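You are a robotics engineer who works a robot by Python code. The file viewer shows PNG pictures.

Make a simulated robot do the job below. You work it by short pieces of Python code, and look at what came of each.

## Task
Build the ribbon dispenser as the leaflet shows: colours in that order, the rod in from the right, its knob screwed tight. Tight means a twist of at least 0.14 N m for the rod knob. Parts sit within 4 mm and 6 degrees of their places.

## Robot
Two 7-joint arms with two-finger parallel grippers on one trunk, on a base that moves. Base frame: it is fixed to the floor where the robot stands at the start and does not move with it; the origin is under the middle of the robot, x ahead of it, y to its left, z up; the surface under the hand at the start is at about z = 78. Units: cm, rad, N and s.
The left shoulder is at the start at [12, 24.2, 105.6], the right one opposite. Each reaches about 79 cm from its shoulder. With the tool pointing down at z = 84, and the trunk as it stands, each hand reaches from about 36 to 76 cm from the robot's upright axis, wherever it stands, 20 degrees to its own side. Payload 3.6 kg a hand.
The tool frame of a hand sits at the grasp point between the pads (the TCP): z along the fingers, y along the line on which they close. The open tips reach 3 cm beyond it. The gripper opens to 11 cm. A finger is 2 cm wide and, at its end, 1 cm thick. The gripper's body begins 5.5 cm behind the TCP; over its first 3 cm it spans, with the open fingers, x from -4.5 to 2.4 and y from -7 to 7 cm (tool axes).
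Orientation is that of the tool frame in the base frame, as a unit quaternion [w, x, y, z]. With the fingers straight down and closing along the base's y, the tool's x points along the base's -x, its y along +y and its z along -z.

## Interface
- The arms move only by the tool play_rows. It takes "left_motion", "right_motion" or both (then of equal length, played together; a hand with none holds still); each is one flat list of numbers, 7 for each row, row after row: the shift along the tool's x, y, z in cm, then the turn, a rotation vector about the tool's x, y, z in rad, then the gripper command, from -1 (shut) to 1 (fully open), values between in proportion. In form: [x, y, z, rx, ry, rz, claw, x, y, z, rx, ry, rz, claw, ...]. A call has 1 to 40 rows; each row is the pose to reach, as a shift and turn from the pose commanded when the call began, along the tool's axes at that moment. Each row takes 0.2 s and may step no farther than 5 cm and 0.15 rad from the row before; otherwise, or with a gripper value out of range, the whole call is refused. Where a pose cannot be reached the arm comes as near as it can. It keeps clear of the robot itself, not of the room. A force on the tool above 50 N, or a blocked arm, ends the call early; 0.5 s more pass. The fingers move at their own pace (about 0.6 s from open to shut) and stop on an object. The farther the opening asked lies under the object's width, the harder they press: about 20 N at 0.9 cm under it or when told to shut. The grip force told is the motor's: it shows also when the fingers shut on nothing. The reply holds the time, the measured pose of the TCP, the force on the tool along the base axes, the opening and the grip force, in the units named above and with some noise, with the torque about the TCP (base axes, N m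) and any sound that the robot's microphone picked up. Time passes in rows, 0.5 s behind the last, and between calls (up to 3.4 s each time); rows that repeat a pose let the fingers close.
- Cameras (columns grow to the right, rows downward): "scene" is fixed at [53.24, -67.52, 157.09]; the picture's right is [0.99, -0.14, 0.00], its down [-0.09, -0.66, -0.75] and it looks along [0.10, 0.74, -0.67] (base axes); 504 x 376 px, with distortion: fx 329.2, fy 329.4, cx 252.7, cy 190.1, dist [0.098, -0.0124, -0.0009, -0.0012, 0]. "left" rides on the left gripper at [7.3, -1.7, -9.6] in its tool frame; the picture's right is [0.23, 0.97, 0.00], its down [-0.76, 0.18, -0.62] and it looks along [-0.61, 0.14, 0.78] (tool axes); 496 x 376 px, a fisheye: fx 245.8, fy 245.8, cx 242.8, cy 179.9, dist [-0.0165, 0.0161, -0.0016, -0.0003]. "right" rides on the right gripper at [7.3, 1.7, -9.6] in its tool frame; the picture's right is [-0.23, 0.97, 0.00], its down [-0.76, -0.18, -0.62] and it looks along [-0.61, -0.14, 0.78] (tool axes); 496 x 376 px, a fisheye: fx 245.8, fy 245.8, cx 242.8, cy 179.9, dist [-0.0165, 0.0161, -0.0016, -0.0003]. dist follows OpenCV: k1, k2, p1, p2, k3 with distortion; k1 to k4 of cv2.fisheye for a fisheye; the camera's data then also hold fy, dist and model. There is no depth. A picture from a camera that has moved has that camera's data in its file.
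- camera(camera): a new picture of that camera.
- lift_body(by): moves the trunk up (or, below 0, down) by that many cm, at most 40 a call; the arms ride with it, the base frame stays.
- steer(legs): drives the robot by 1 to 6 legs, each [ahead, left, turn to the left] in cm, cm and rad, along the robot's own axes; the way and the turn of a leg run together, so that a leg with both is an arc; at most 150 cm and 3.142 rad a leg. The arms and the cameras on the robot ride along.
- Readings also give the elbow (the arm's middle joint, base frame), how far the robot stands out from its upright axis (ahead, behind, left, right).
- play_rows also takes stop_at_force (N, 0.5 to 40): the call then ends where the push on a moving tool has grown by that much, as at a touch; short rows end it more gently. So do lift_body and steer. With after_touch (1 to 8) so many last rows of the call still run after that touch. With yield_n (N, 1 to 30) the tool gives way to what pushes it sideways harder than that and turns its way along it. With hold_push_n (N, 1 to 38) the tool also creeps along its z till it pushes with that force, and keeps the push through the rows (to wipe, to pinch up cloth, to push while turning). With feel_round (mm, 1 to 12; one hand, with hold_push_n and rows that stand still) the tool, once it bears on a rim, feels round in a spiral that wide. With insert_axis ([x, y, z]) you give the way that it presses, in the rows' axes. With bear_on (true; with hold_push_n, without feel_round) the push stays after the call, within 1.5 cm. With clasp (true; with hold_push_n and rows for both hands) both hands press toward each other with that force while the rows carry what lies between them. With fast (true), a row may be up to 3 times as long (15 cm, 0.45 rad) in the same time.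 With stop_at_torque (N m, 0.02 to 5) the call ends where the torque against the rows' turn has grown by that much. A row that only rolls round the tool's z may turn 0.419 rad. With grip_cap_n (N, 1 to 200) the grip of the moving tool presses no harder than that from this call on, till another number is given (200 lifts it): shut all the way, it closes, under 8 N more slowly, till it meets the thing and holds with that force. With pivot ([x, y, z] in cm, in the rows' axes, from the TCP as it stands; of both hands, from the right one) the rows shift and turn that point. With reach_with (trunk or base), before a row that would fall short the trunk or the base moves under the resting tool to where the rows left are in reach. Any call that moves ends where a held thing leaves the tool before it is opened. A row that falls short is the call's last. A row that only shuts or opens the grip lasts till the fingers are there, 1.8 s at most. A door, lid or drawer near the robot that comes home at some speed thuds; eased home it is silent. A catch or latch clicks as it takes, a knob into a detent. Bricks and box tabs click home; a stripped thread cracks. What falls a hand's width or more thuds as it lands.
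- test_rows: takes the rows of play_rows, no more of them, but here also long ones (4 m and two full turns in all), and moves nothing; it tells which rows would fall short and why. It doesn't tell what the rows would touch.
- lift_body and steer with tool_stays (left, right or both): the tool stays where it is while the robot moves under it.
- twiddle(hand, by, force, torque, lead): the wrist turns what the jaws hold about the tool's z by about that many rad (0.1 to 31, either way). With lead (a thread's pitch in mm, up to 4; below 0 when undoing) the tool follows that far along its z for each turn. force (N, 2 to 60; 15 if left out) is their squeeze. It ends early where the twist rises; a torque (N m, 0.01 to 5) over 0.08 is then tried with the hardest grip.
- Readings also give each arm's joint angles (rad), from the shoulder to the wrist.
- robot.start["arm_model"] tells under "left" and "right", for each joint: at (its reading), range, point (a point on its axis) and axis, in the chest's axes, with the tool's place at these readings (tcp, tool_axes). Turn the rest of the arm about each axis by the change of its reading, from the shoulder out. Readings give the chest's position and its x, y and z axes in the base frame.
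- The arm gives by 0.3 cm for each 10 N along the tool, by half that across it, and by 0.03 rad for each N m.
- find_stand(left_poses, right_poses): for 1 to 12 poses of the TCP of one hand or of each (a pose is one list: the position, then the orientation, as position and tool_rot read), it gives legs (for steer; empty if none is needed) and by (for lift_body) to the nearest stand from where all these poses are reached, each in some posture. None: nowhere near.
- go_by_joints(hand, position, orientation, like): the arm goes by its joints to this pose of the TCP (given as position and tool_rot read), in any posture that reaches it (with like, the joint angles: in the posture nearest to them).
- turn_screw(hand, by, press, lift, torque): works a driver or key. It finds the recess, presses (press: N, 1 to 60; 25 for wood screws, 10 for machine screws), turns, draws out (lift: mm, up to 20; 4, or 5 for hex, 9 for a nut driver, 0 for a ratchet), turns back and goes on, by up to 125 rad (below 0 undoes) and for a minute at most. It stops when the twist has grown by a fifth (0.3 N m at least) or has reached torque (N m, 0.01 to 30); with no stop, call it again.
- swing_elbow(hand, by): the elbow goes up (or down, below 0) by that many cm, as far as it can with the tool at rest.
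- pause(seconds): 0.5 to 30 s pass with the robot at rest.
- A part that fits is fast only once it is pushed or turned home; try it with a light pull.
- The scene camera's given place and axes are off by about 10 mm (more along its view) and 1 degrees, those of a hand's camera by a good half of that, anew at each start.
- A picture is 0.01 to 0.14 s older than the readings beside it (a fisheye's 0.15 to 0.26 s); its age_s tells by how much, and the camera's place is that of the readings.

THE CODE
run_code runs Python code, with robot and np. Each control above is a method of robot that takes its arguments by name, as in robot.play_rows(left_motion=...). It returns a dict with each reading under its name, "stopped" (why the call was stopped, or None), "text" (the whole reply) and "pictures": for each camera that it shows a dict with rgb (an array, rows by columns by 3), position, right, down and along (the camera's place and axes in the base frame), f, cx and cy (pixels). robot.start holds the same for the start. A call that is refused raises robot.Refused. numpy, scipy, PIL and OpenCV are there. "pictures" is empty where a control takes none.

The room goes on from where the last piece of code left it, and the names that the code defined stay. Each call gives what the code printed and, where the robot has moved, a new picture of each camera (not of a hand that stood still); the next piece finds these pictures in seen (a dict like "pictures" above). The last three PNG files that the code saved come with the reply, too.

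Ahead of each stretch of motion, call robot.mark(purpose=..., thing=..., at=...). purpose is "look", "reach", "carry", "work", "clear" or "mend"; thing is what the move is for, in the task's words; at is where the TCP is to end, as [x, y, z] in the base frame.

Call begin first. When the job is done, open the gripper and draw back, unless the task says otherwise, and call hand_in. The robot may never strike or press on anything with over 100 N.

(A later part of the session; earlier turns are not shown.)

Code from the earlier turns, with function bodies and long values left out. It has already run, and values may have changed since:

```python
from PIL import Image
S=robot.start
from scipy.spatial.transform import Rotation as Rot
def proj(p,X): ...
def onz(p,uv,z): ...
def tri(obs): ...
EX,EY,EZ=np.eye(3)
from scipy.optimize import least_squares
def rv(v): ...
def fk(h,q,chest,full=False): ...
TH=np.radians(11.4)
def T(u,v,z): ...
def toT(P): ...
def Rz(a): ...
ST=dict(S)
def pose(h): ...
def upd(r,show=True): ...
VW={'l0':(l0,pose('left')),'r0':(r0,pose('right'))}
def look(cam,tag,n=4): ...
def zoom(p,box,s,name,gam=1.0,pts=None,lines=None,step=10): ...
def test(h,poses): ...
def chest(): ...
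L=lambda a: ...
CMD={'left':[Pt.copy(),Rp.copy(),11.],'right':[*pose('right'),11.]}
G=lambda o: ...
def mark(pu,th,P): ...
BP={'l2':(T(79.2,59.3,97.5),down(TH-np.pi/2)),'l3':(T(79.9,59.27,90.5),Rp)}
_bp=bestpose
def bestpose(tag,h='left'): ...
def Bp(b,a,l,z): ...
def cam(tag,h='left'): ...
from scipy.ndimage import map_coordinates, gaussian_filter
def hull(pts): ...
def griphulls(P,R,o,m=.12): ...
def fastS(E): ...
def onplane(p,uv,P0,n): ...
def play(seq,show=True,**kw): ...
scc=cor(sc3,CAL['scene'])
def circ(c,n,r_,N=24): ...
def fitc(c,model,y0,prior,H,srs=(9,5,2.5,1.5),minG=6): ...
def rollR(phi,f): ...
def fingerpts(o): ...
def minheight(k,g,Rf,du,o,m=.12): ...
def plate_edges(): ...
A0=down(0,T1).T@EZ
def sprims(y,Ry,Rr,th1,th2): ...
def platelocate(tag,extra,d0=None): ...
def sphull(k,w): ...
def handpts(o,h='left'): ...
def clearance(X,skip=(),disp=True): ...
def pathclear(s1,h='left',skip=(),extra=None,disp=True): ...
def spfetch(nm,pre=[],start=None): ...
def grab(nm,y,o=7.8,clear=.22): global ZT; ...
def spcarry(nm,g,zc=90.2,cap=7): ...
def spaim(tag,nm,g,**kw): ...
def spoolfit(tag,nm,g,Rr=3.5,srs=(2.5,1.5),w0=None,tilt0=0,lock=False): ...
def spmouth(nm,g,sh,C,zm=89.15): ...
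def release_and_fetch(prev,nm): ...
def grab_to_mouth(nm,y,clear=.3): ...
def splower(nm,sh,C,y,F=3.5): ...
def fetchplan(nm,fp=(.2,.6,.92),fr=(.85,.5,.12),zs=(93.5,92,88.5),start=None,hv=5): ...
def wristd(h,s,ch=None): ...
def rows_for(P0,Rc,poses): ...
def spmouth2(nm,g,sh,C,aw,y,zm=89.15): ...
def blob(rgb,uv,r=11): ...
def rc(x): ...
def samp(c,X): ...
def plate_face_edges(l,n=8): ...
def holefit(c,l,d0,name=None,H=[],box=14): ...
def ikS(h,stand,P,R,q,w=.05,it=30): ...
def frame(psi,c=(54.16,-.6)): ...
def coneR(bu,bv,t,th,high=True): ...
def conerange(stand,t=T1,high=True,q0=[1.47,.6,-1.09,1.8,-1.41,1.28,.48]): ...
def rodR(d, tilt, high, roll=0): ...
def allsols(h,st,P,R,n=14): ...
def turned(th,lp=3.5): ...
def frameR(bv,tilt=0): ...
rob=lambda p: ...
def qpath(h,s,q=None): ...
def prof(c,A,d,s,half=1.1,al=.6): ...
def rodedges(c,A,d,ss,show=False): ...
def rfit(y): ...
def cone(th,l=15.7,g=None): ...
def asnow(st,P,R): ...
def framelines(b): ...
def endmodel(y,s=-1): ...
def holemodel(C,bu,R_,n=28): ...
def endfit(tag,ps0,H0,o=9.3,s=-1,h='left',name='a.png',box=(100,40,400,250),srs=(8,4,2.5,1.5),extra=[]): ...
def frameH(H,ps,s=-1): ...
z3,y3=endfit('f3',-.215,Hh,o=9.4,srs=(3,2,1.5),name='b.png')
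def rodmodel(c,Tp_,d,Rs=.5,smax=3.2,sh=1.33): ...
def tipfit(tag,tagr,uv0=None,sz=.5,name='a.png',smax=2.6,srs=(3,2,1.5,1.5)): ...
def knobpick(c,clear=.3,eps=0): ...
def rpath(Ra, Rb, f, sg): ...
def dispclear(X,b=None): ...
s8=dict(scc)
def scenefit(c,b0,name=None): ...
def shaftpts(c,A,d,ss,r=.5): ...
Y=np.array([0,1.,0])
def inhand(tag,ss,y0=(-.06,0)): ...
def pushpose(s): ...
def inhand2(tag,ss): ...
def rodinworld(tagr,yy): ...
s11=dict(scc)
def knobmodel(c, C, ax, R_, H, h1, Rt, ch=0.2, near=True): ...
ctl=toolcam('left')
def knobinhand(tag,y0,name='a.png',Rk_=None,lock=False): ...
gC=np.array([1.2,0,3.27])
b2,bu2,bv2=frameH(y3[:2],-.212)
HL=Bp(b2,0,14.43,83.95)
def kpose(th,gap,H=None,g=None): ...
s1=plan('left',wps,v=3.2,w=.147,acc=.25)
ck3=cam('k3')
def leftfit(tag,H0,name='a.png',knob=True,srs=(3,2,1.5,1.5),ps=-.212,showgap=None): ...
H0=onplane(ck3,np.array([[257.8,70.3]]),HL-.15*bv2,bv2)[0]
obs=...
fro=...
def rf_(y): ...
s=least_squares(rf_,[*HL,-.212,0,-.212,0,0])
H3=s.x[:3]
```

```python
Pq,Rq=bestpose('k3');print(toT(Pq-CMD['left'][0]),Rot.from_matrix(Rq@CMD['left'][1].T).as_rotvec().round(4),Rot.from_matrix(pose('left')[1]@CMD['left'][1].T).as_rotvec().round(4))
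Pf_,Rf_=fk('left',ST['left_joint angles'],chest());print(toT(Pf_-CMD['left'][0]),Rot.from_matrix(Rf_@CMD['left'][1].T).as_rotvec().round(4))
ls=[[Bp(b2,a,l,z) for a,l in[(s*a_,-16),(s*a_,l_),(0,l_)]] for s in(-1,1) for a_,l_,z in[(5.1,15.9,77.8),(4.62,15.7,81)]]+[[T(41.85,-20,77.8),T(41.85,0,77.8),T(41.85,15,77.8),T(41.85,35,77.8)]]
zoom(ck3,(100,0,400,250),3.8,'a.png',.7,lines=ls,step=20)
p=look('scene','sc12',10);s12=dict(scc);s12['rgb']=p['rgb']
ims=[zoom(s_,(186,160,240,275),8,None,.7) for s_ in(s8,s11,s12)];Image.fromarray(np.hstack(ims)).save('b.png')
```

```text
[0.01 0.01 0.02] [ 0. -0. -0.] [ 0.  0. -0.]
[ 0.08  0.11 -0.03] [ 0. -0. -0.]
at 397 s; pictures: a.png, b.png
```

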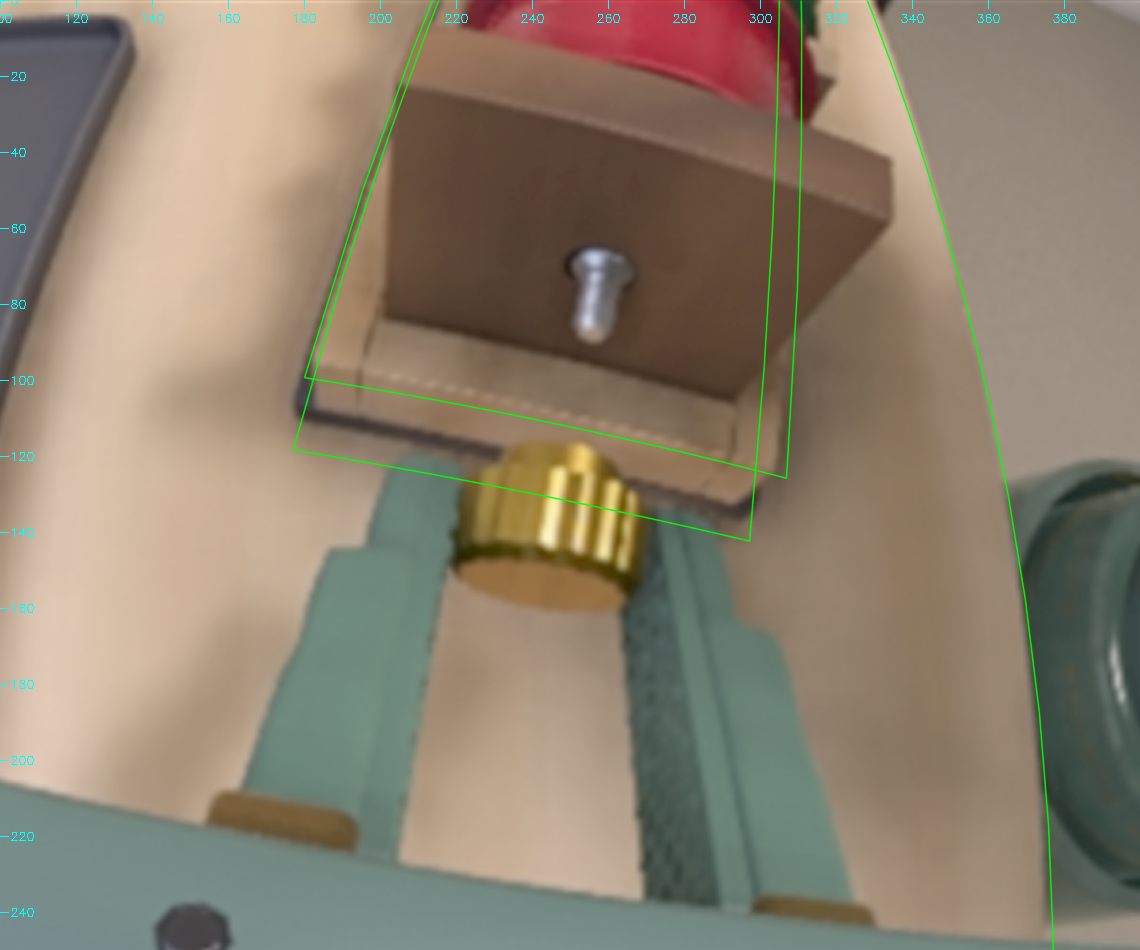

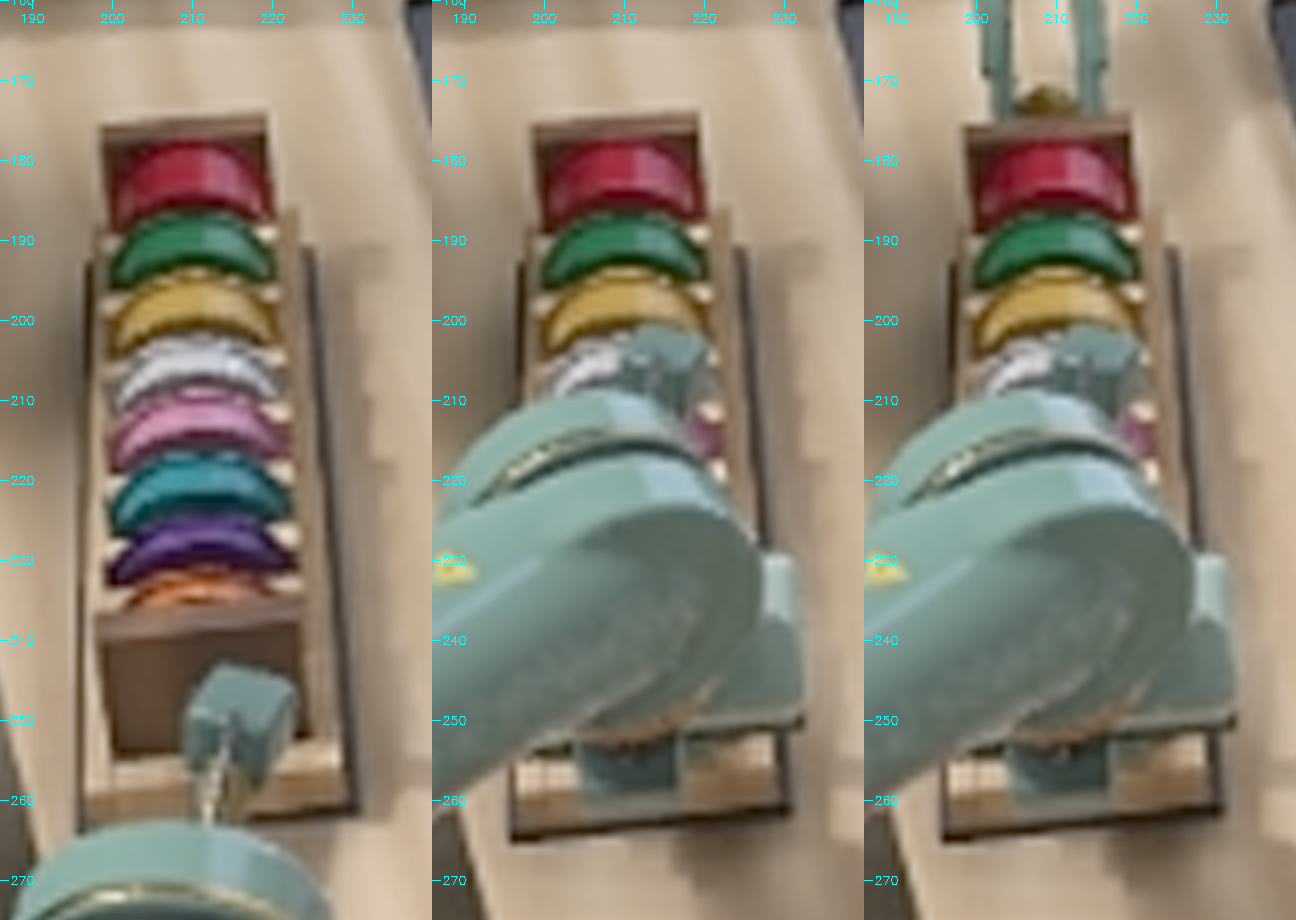

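```python
uvT3=np.array([256.0,87.6]);St=onz(ck3,uvT3[None],83.87)[0];print('stud tip',toT(St),np.round([(St-HL)@e for e in(bu2,bv2,EZ)],2))
b2,bu2,bv2=frameH(y3[:2],-.211);gC=np.array([1.2,-.01,3.26])
P,R,_=CMD['left'];K=P+R@gC;g0_=(K-St)@bv2;off=K-St-g0_*bv2
fs=np.cumsum([.3,.65]+[1]*6+[.65,.3]);fs/=fs[-1]
s1=[(*kpose(1.05*f,g0_+(.8-g0_)*f,St+off*(1-f)),0) for f in fs];r1=test('left',s1);assert 'every' in r1['text']
r=play({'left':s1+[s1[-1]]})
look('left','k4',10);BP['k4']=tuple(CMD['left'][:2]);ck4=cam('k4');print(ST['left_elbow']);uv=proj(ck4,St)[0]
zoom(ck4,(uv[0]-32,uv[1]-35,uv[0]+32,uv[1]+35),15,'a.png',.7,step=5,lines=[circ(St,bv2,.22,12),circ(St-1.2*bv2,bv2,.5,20)])
```

```text
stud tip [54.23 14.99 83.87] [-0.14  0.95 -0.08]
every row is in reach
t 399.6 stopped: 
   left T [56.22 18.7  84.49] F [-0.29 -0.45 -0.6 ] M [-0.01 -0.05  0.01] open 2.74 19.5 q [ 0.95  0.89 -0.75  1.66 -1.49  1.94 -0.95]
[38.42, 59.95, 90.28]
at 400 s; pictures: scene, left, a.png
```

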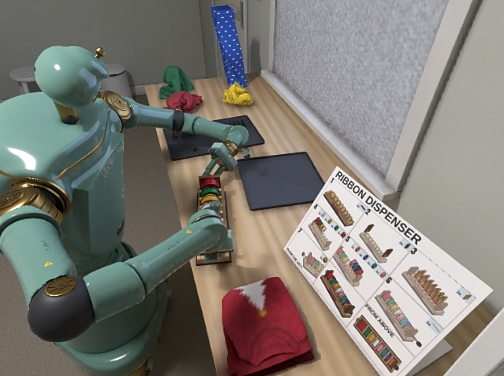

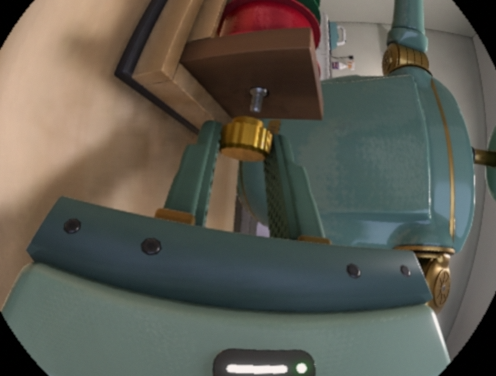

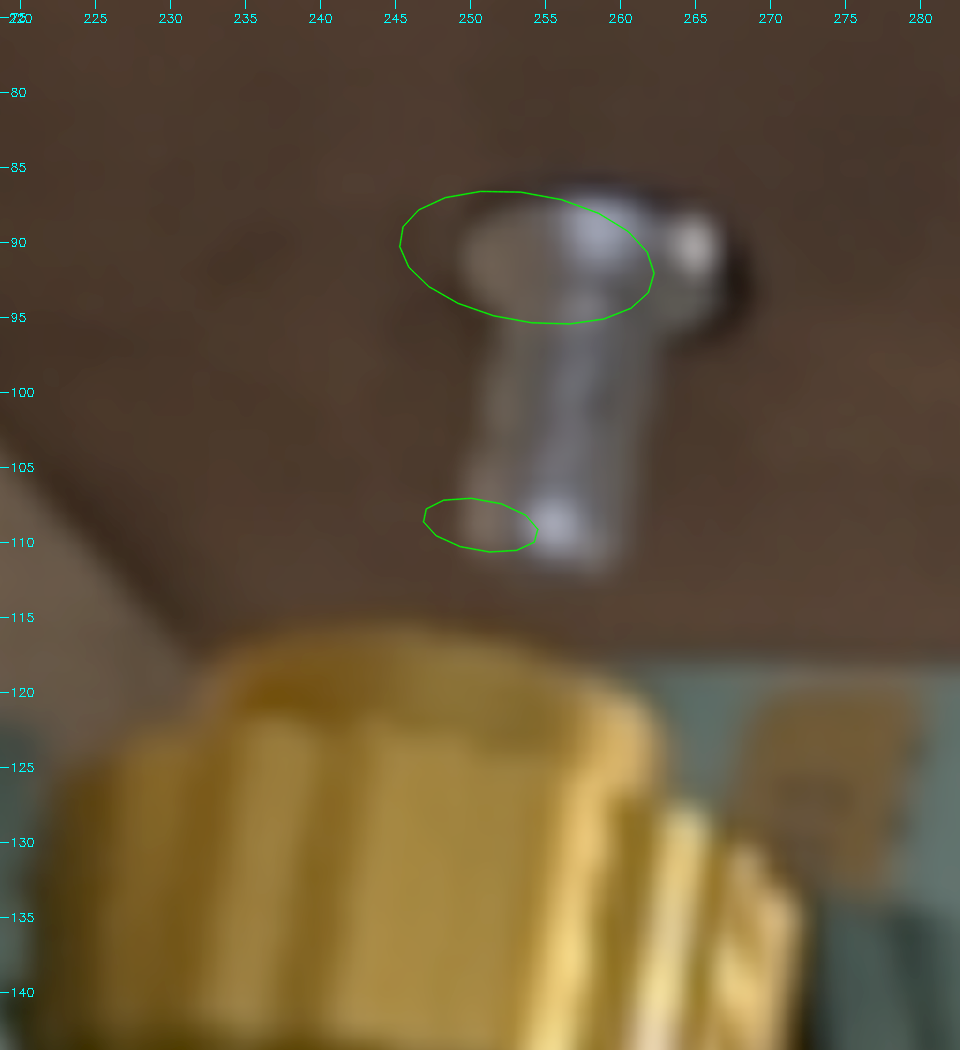

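```python
for a,b in[((258.2,70.6),(258.1,91.8)),((255.9,87.6),(254.5,112.0))]:
    X,e=tri([(ck3,np.array(a)),(ck4,np.array(b))]);print(toT(X),e,np.round([(X-HL)@e for e in(bu2,bv2,EZ)],2))
St2=X;Pq,Rq=bestpose('k4');print('tip in tool',Rq.T@(St2-Pq),'rel collar',Rq.T@(St2-Pq)-gC,'pose err',toT(Pq-CMD['left'][0]),toT(_bp('k4')[0]-CMD['left'][0]))
yk4,axk=knobinhand('k4',[*gC,0],name='b.png')
```

```text
[54.07 13.92 84.18] [array([-0. , -0.2]), array([-0.1,  0.2])] [-0.06 -0.13  0.23]
[54.31 15.18 84.16] [array([0. , 0.4]), array([ 0.2, -0.3])] [-0.1   1.16  0.21]
tip in tool [1.75 0.24 3.58] rel collar [0.55 0.25 0.32] pose err [ 0.    0.01 -0.  ] [ 0.02  0.03 -0.02]
knob in hand [1.19, -0.035, 3.317, -0.009] 29 0.24
at 400 s; pictures: b.png
```

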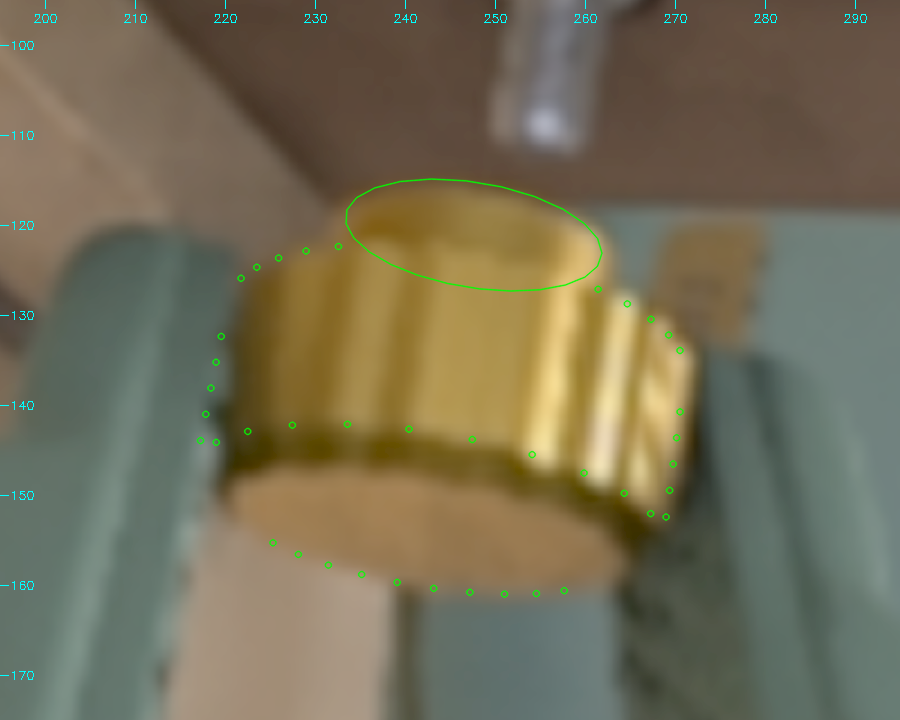

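```python
p=look('scene','sc13',16);s13=dict(scc);s13['rgb']=p['rgb']
ims=[]
for s_,t in[(s12,'k3'),(s13,'k4')]:
    Pq,Rq=bestpose(t);ims.append(np.vstack([zoom(s_,(196,158,226,182),22,None,.75,step=5),zoom(s_,(196,158,226,182),22,None,.75,step=5,lines=[Pq+np.array(circ(gC+h*A0,A0,1.42,24))@Rq.T for h in(.72,1.8)]+[Pq+np.array([(x,sg*yy,3) for x,yy in[(-.96,1.37),(-.96,2.37),(.96,2.37),(.96,1.37),(-.96,1.37)]])@Rq.T for sg in(-1,1)]+[Pq+np.array([(x,sg*1.37,3),(x,sg*1.37,-5)])@Rq.T for sg in(-1,1) for x in(-.96,.96)]+[[Bp(b2,-3.57,14.43,87.4),Bp(b2,3.57,14.43,87.4)]])]))
Image.fromarray(np.hstack(ims)).save('a.png')
```

```text
at 400 s; pictures: a.png
```

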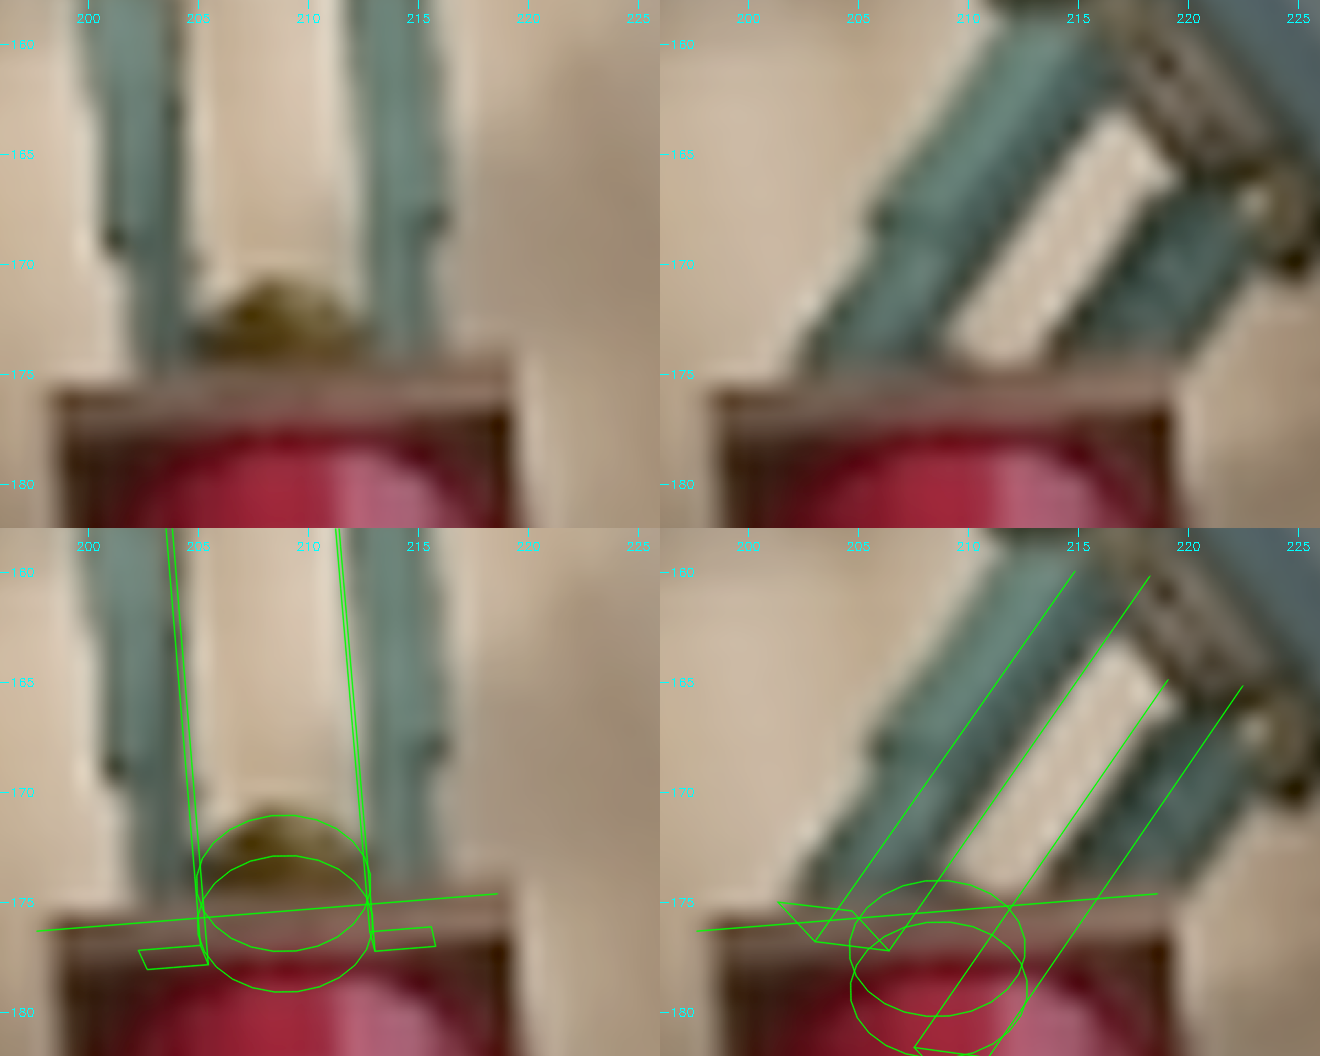

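```python
gC=np.array([1.17,-.01,3.34]);SA=St2.copy();TH0=1.05
Pq,Rq=bestpose('k4');P,R,_=CMD['left'];P1=P+(SA+.3*bv2-(Pq+Rq@gC))
r=play({'left':[(P+f*(P1-P),R,0) for f in(.4,.85,1,1)]})
def studrel(tag,name='a.png'):
    # stud's offset from the knob's axis along the tool's y, from the edges of the stud
    c=dict(ctl);c['rgb']=VW[tag][0]['rgb'];out=[]
    for s in(.55,.8,1.05):
        ds=np.arange(-.6,.601,.02);X=gC-s*A0;uv=proj(c,X+ds[:,None]*Y);im=c['rgb'].astype(float);pr=sum(map_coordinates(im[...,2],[uv[:,1]+o,uv[:,0]-.2*o],order=3) for o in(-1,0,1))/3
        bg=min(pr[:4].mean(),pr[-4:].mean());m=pr>bg+14;out.append((round((ds[m].min()+ds[m].max())/2,2),round(ds[m].max()-ds[m].min(),2)) if m.any() else None)
    print('stud y,width',out)
    if name: zoom(c,(218,80,285,150),14,name,.7,step=5,lines=[circ(gC,A0,.8,24),[gC-1.8*A0+.3*Y,gC+.3*Y],[gC-1.8*A0-.3*Y,gC-.3*Y]])
look('left','k5',10);BP['k5']=tuple(CMD['left'][:2]);studrel('k5');Pq,Rq=bestpose('k5');print('collar-tip',np.round([(Pq+Rq@gC-SA)@e for e in(bu2,bv2,EZ)],2),'raw',np.round([(_bp('k5')[0]+Rq@gC-SA)@e for e in(bu2,bv2,EZ)],2))
```

```text
t 400.8 stopped: 
   left T [56.28 18.55 84.86] F [-0.82  0.47 -1.2 ] M [ 0.01 -0.   -0.02] open 2.74 19.4 q [ 0.96  0.89 -0.75  1.66 -1.49  1.94 -0.94]
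stud y,width [(np.float64(0.02), np.float64(0.52)), (np.float64(0.01), np.float64(0.58)), (np.float64(0.01), np.float64(0.58))]
collar-tip [0.01 0.33 0.01] raw [0.05 0.41 0.04]
at 401 s; pictures: scene, left, a.png
```

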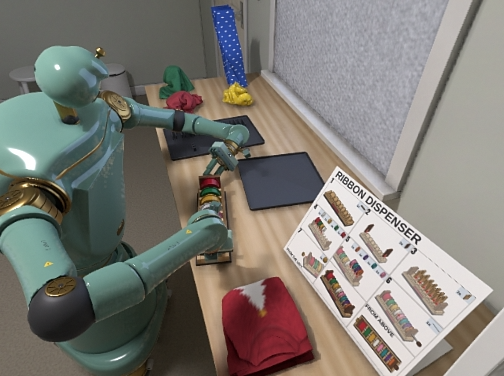

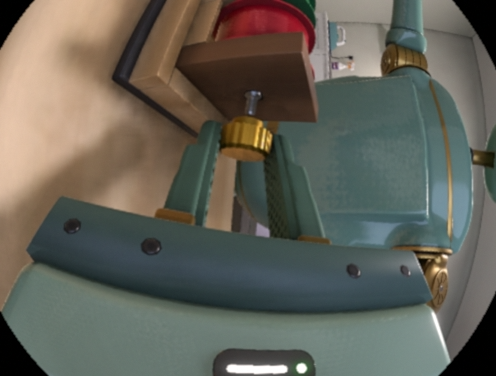

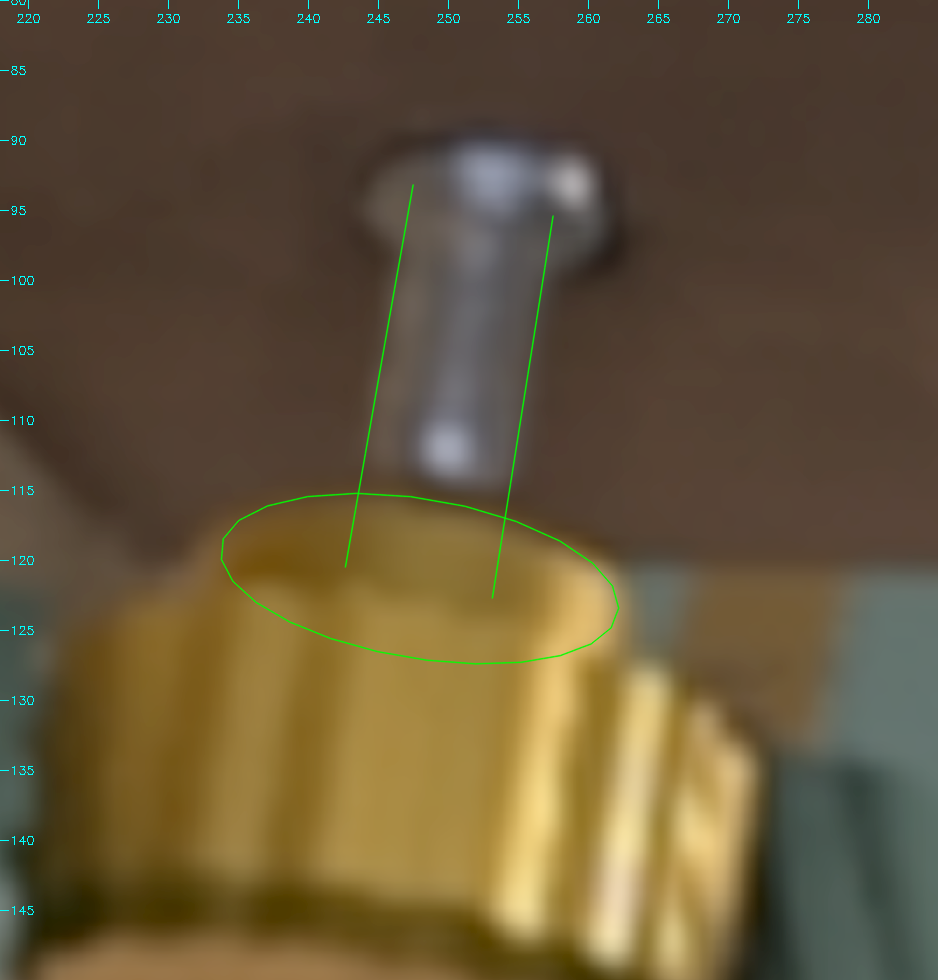

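```python
P,R,_=CMD['left'];Pb0=P.copy();mark('work','rod knob',P-.6*bv2)
r=play({'left':[(P-s*bv2,R,0) for s in np.arange(1,13)*.09]},stop_at_force=3)
def FM(h):
    F=np.array(ST.get(h+'_mean force',ST[h+'_ft_force']));return np.round([F@bu2,F@bv2,F[2]],2)
r=robot.pause(seconds=.8);upd(r,False);print('left F a,l,z',FM('left'),'right',FM('right'),'cmd advance',(Pb0-CMD['left'][0])@bv2)
look('left','k6',10);BP['k6']=tuple(CMD['left'][:2]);studrel('k6');Pq,Rq=_bp('k6');print('collar-tip raw',np.round([(Pq+Rq@gC-SA)@e for e in(bu2,bv2,EZ)],2))
```

```text
t 402.8 stopped: stopped in row 8 (left hand): the force on the tool changed by as much as was asked; the commanded pose now li
   left T [56.03 18.05 84.71] F [ 0.08  0.39 -0.6 ] M [-0.02 -0.01  0.01] open 2.74 19.7 q [ 0.96  0.88 -0.74  1.67 -1.49  1.93 -0.93]
left F a,l,z [ 0.07  0.06 -0.71] right [ 0.35 -0.01 -0.6 ] cmd advance 0.3869999999999992
stud y,width [(np.float64(-0.01), np.float64(0.5)), (np.float64(0.01), np.float64(0.58)), (np.float64(-0.01), np.float64(0.62))]
collar-tip raw [-0.04 -0.07 -0.11]
at 404 s; pictures: scene, left, a.png
```

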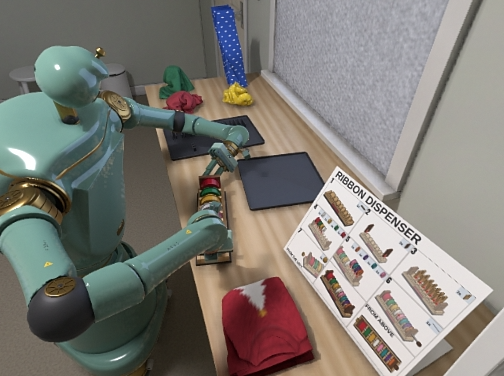

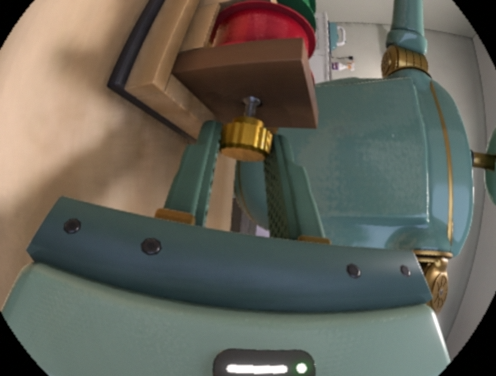

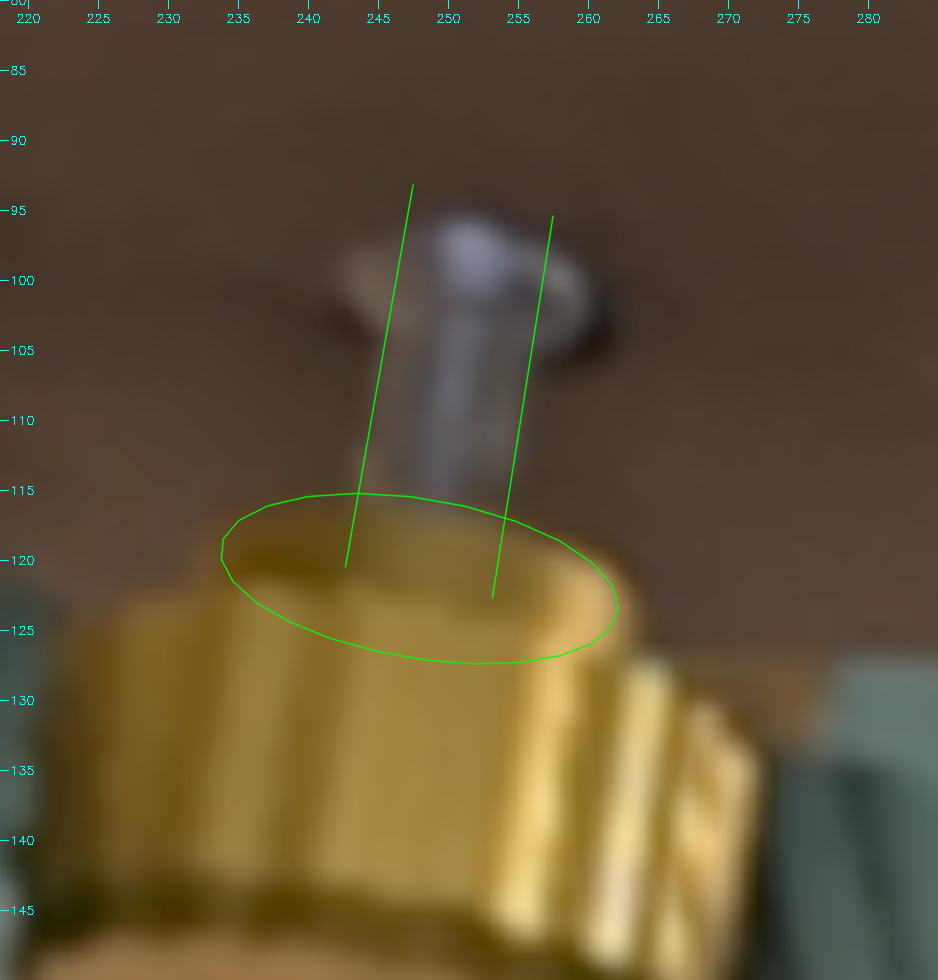

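```python
print([ (k,v) for k,v in ST.items() if k.startswith('stopped in row 8')])
P,R,_=CMD['left']
r=play({'left':[(P-s*bv2,R,0) for s in(.12,.24,.33,.33,.33,.33,.33)]});print('left F a,l,z',FM('left'),'right',np.round([np.array(ST['right_ft_force'])@e for e in(bu2,bv2,EZ)],2))
look('left','k7',10);BP['k7']=tuple(CMD['left'][:2]);studrel('k7');Pq,Rq=_bp('k7');print('collar-tip raw',np.round([(Pq+Rq@gC-SA)@e for e in(bu2,bv2,EZ)],2))
ims=[zoom(VW[t][0],(150,20,340,170),4,None,.6,step=20) for t in('k6','k7')];Image.fromarray(np.hstack(ims)).save('b.png')
```

```text
[('stopped in row 8 (left hand)', "the force on the tool changed by as much as was asked; the commanded pose now lies on the row's line, as far along as the tool got")]
t 405.0 stopped: 
   left T [56.1  17.87 84.79] F [0.42 5.78 0.51] M [-0.   -0.01 -0.06] open 2.74 20.0 q [ 0.96  0.87 -0.75  1.66 -1.49  1.94 -0.93]
left F a,l,z [-0.8   5.74  0.51] right [ 0.77 -5.69 -0.7 ]
stud y,width [(np.float64(0.04), np.float64(0.4)), (np.float64(-0.01), np.float64(0.54)), (np.float64(-0.13), np.float64(0.94))]
collar-tip raw [ 0.05 -0.23 -0.05]
at 405 s; pictures: scene, a.png, b.png
```

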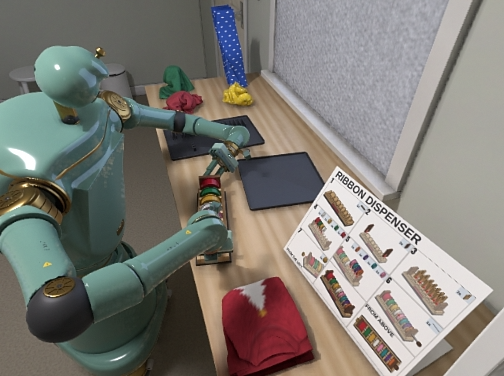

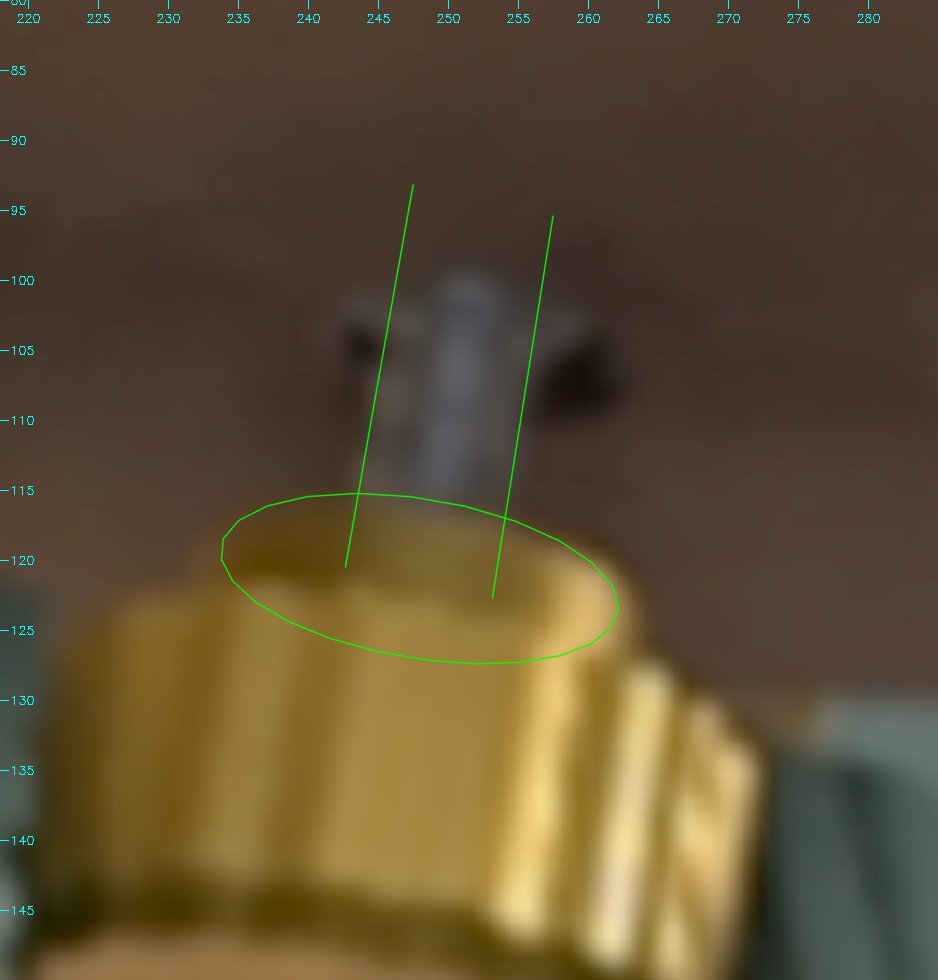

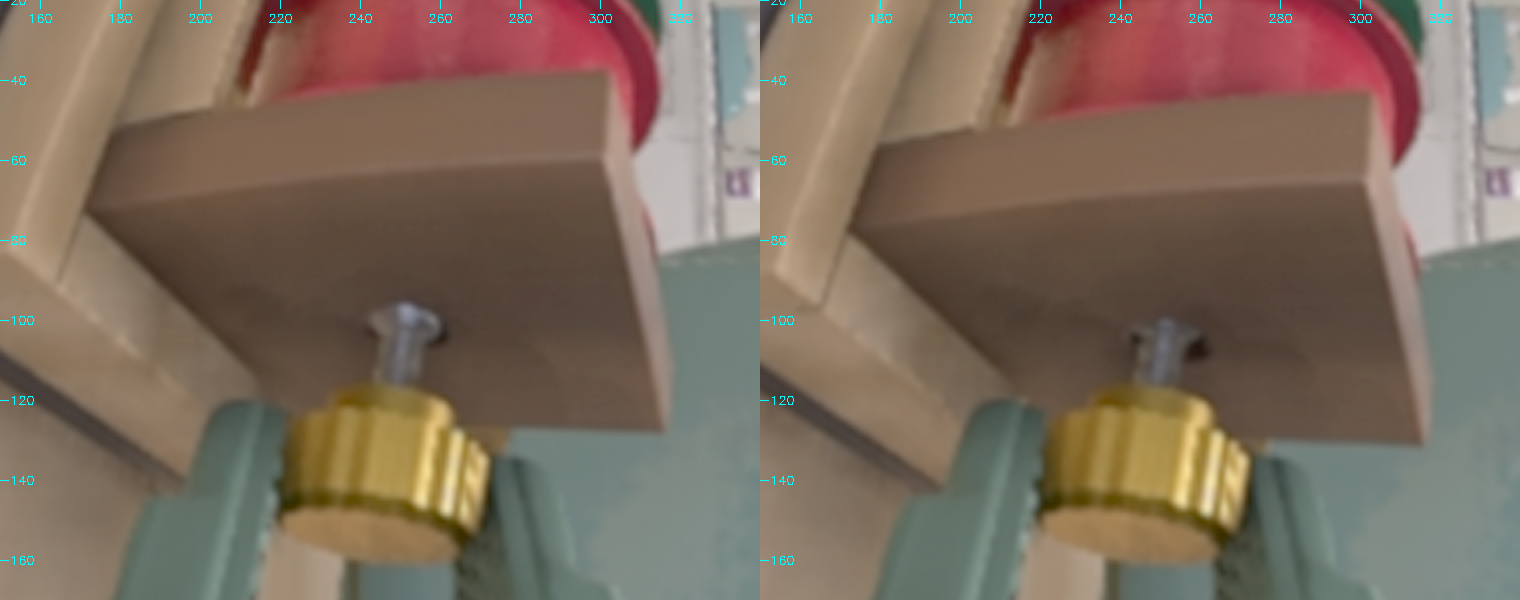

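```python
THC=1.05
def ease(total,vmax,acc):
    for N in range(1,80):
        sp=np.minimum(1,np.minimum(np.arange(1,N+1),np.arange(N,0,-1))*acc)
        if sp.sum()*vmax>=abs(total): break
    return np.cumsum(sp)/sp.sum()*total
def krows(seq,dry=False,show=True,**kw):
    # seq: (turn about the rod's axis, shift of the pivot in the tool's axes, opening), from the commanded pose
    global THC
    P,R,o=CMD['left'];ax=R.T@bv2;rows=[float(x) for d,s,o in seq for x in[*s,*(ax*d),G(o)]]
    if dry: return test('left',[(P+R@(gC+s)-R@rv(ax*d)@gC,R@rv(ax*d)) for d,s,o in seq])
    r=robot.play_rows(left_motion=rows,pivot=L(gC),**kw);upd(r,False);d,s,o=seq[-1]
    Pm,Rm=pose('left')
    if r['stopped']: d=float(Rot.from_matrix(R.T@Rm).as_rotvec()@ax) if abs(d)<3 else d;i=int(np.argmin([abs(q[0]-d) for q in seq]));s,o=seq[i][1:]
    R1=R@rv(ax*d);CMD['left']=[P+R@(gC+s)-R1@gC,R1,o];THC+=d
    if show: kbrief(r)
    return r
def kbrief(r):
    Pm,Rm=pose('left');F=np.array(r.get('left_mean force',r['left_ft_force']));M=np.array(r['left_torque'])-np.cross(Rm@gC/100,np.array(r['left_ft_force']));Fr=np.array(r['right_ft_force'])
    print('t',r['time_s'],'th %.2f'%THC,'pos',np.round([(Pm+Rm@gC-SA)@e for e in(bu2,bv2,EZ)],2),'F',np.round([F@bu2,F@bv2,F[2]],1),'twist %.2f'%(M@bv2),'| right Fl %.1f Ml %.2f'%(Fr@bv2,np.array(r['right_torque'])@bv2),'open',r['left_opening'],'elbow z %.0f'%r['left_elbow'][2],(r['stopped'] or '')[:90],{k:v for k,v in r.items() if k not in S and 'mean force' not in k and 'joints allow' not in k and 'stopped in' not in k})
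Z3=np.zeros(3)
seq=[(d,Z3,0) for d in ease(-1.85,.12,.3)];seq+=[seq[-1]]*3;print(len(seq));r1=krows(seq,dry=True);assert 'every' in r1['text']
r=krows(seq,stop_at_torque=.2);print(ST['left_joint angles'])
look('left','k8',10);BP['k8']=tuple(CMD['left'][:2]);studrel('k8')
```

```text
21
left hand would fall short: row 16, 17, 18, 19, 20, 21 (row 16: joint 4 at its end (1 is at the shoulder); short by 0.2 cm and 0.087 rad; the last pose is in reach with the trunk moved by 5.0 cm; with reach_with the robot looks for a place from which the rows are in reach)
Traceback (most recent call last):
  File "code179", line 22, in <module>
    seq=[(d,Z3,0) for d in ease(-1.85,.12,.3)];seq+=[seq[-1]]*3;print(len(seq));r1=krows(seq,dry=True);assert 'every' in r1['text']
                                                                                                              ^^^^^^^^^^^^^^^^^^^^^
AssertionError
at 405 s; pictures: scene
```

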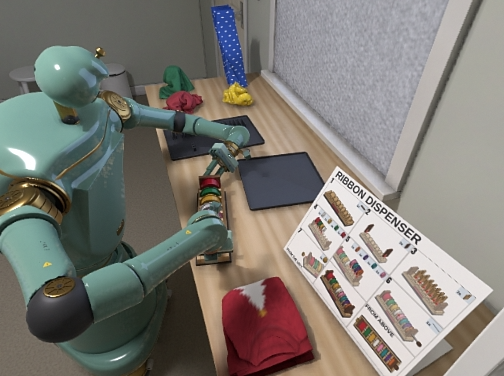

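```python
seq=[(d,Z3,0) for d in ease(-1.55,.12,.3)];seq+=[seq[-1]]*3;print(len(seq));r1=krows(seq,dry=True);assert 'every' in r1['text']
r=krows(seq,stop_at_torque=.2);print(ST['left_joint angles'])
look('left','k8',10);BP['k8']=tuple(CMD['left'][:2]);studrel('k8')
```

```text
19
every row is in reach
t 408.9 th -0.50 pos [ 0.04 -0.28  0.03] F [ 2.2  6.1 -1. ] twist 0.04 | right Fl -6.8 Ml 0.01 open 2.74 elbow z 96  {}
[0.436, 1.279, -0.429, 2.482, -2.152, 0.812, -0.88]
stud y,width [(np.float64(-0.23), np.float64(0.38)), (np.float64(0.08), np.float64(1.04)), (np.float64(-0.15), np.float64(0.7))]
at 409 s; pictures: scene, left, a.png
```

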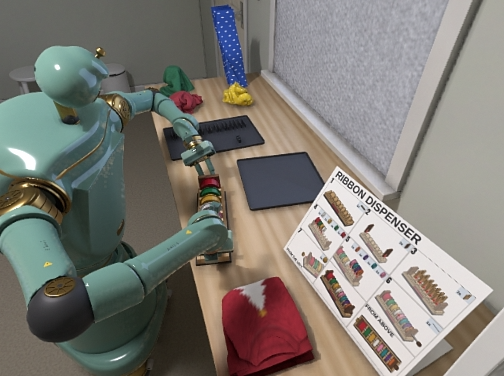

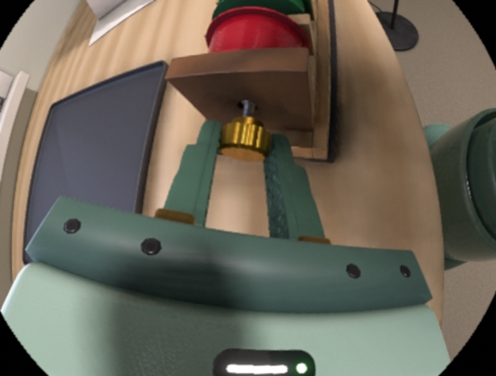

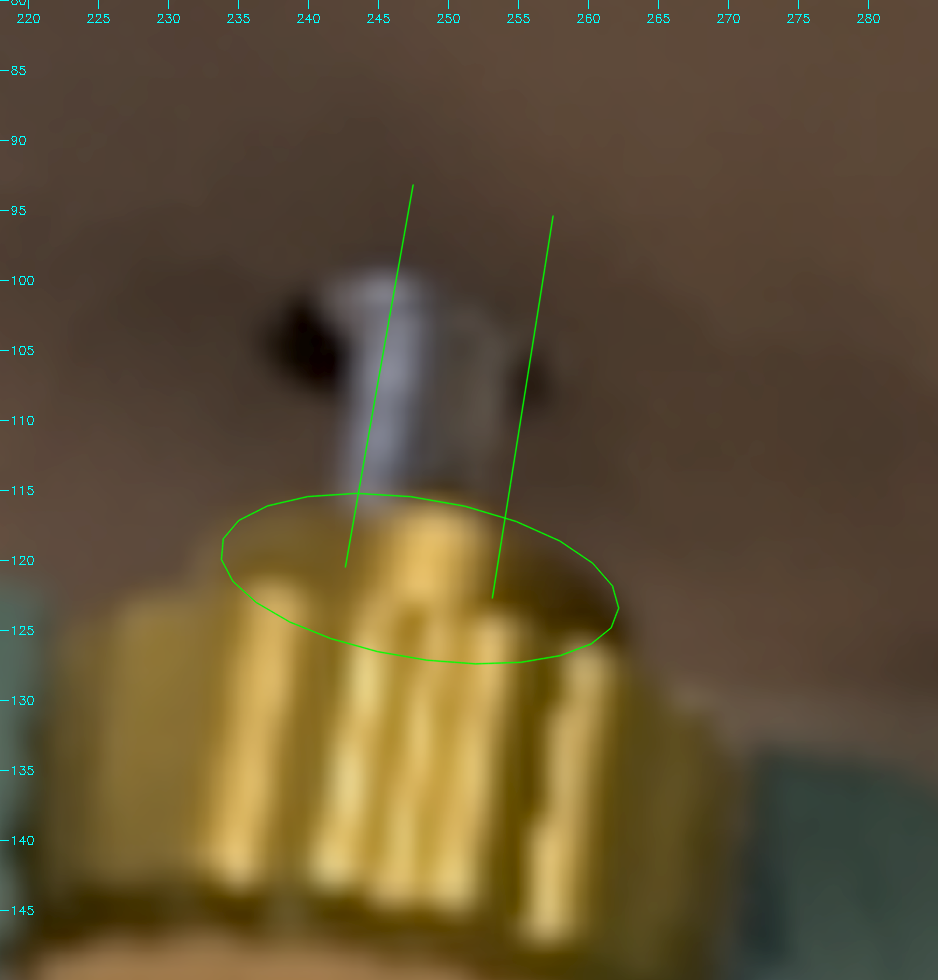

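```python
seq=[(0,s*A0,0) for s in(.15,.3,.45,.5,.5,.5,.5)]
r=krows(seq)
look('left','k9',10);BP['k9']=tuple(CMD['left'][:2]);studrel('k9')
```

```text
t 410.4 th -0.50 pos [-0.07 -0.08 -0.14] F [-0.   0.5 -0.4] twist -0.01 | right Fl 0.0 Ml 0.03 open 2.74 elbow z 96  {}
stud y,width [(np.float64(-0.48), np.float64(0.24)), (np.float64(-0.35), np.float64(0.5)), (np.float64(-0.34), np.float64(0.52))]
at 410 s; pictures: scene, a.png
```

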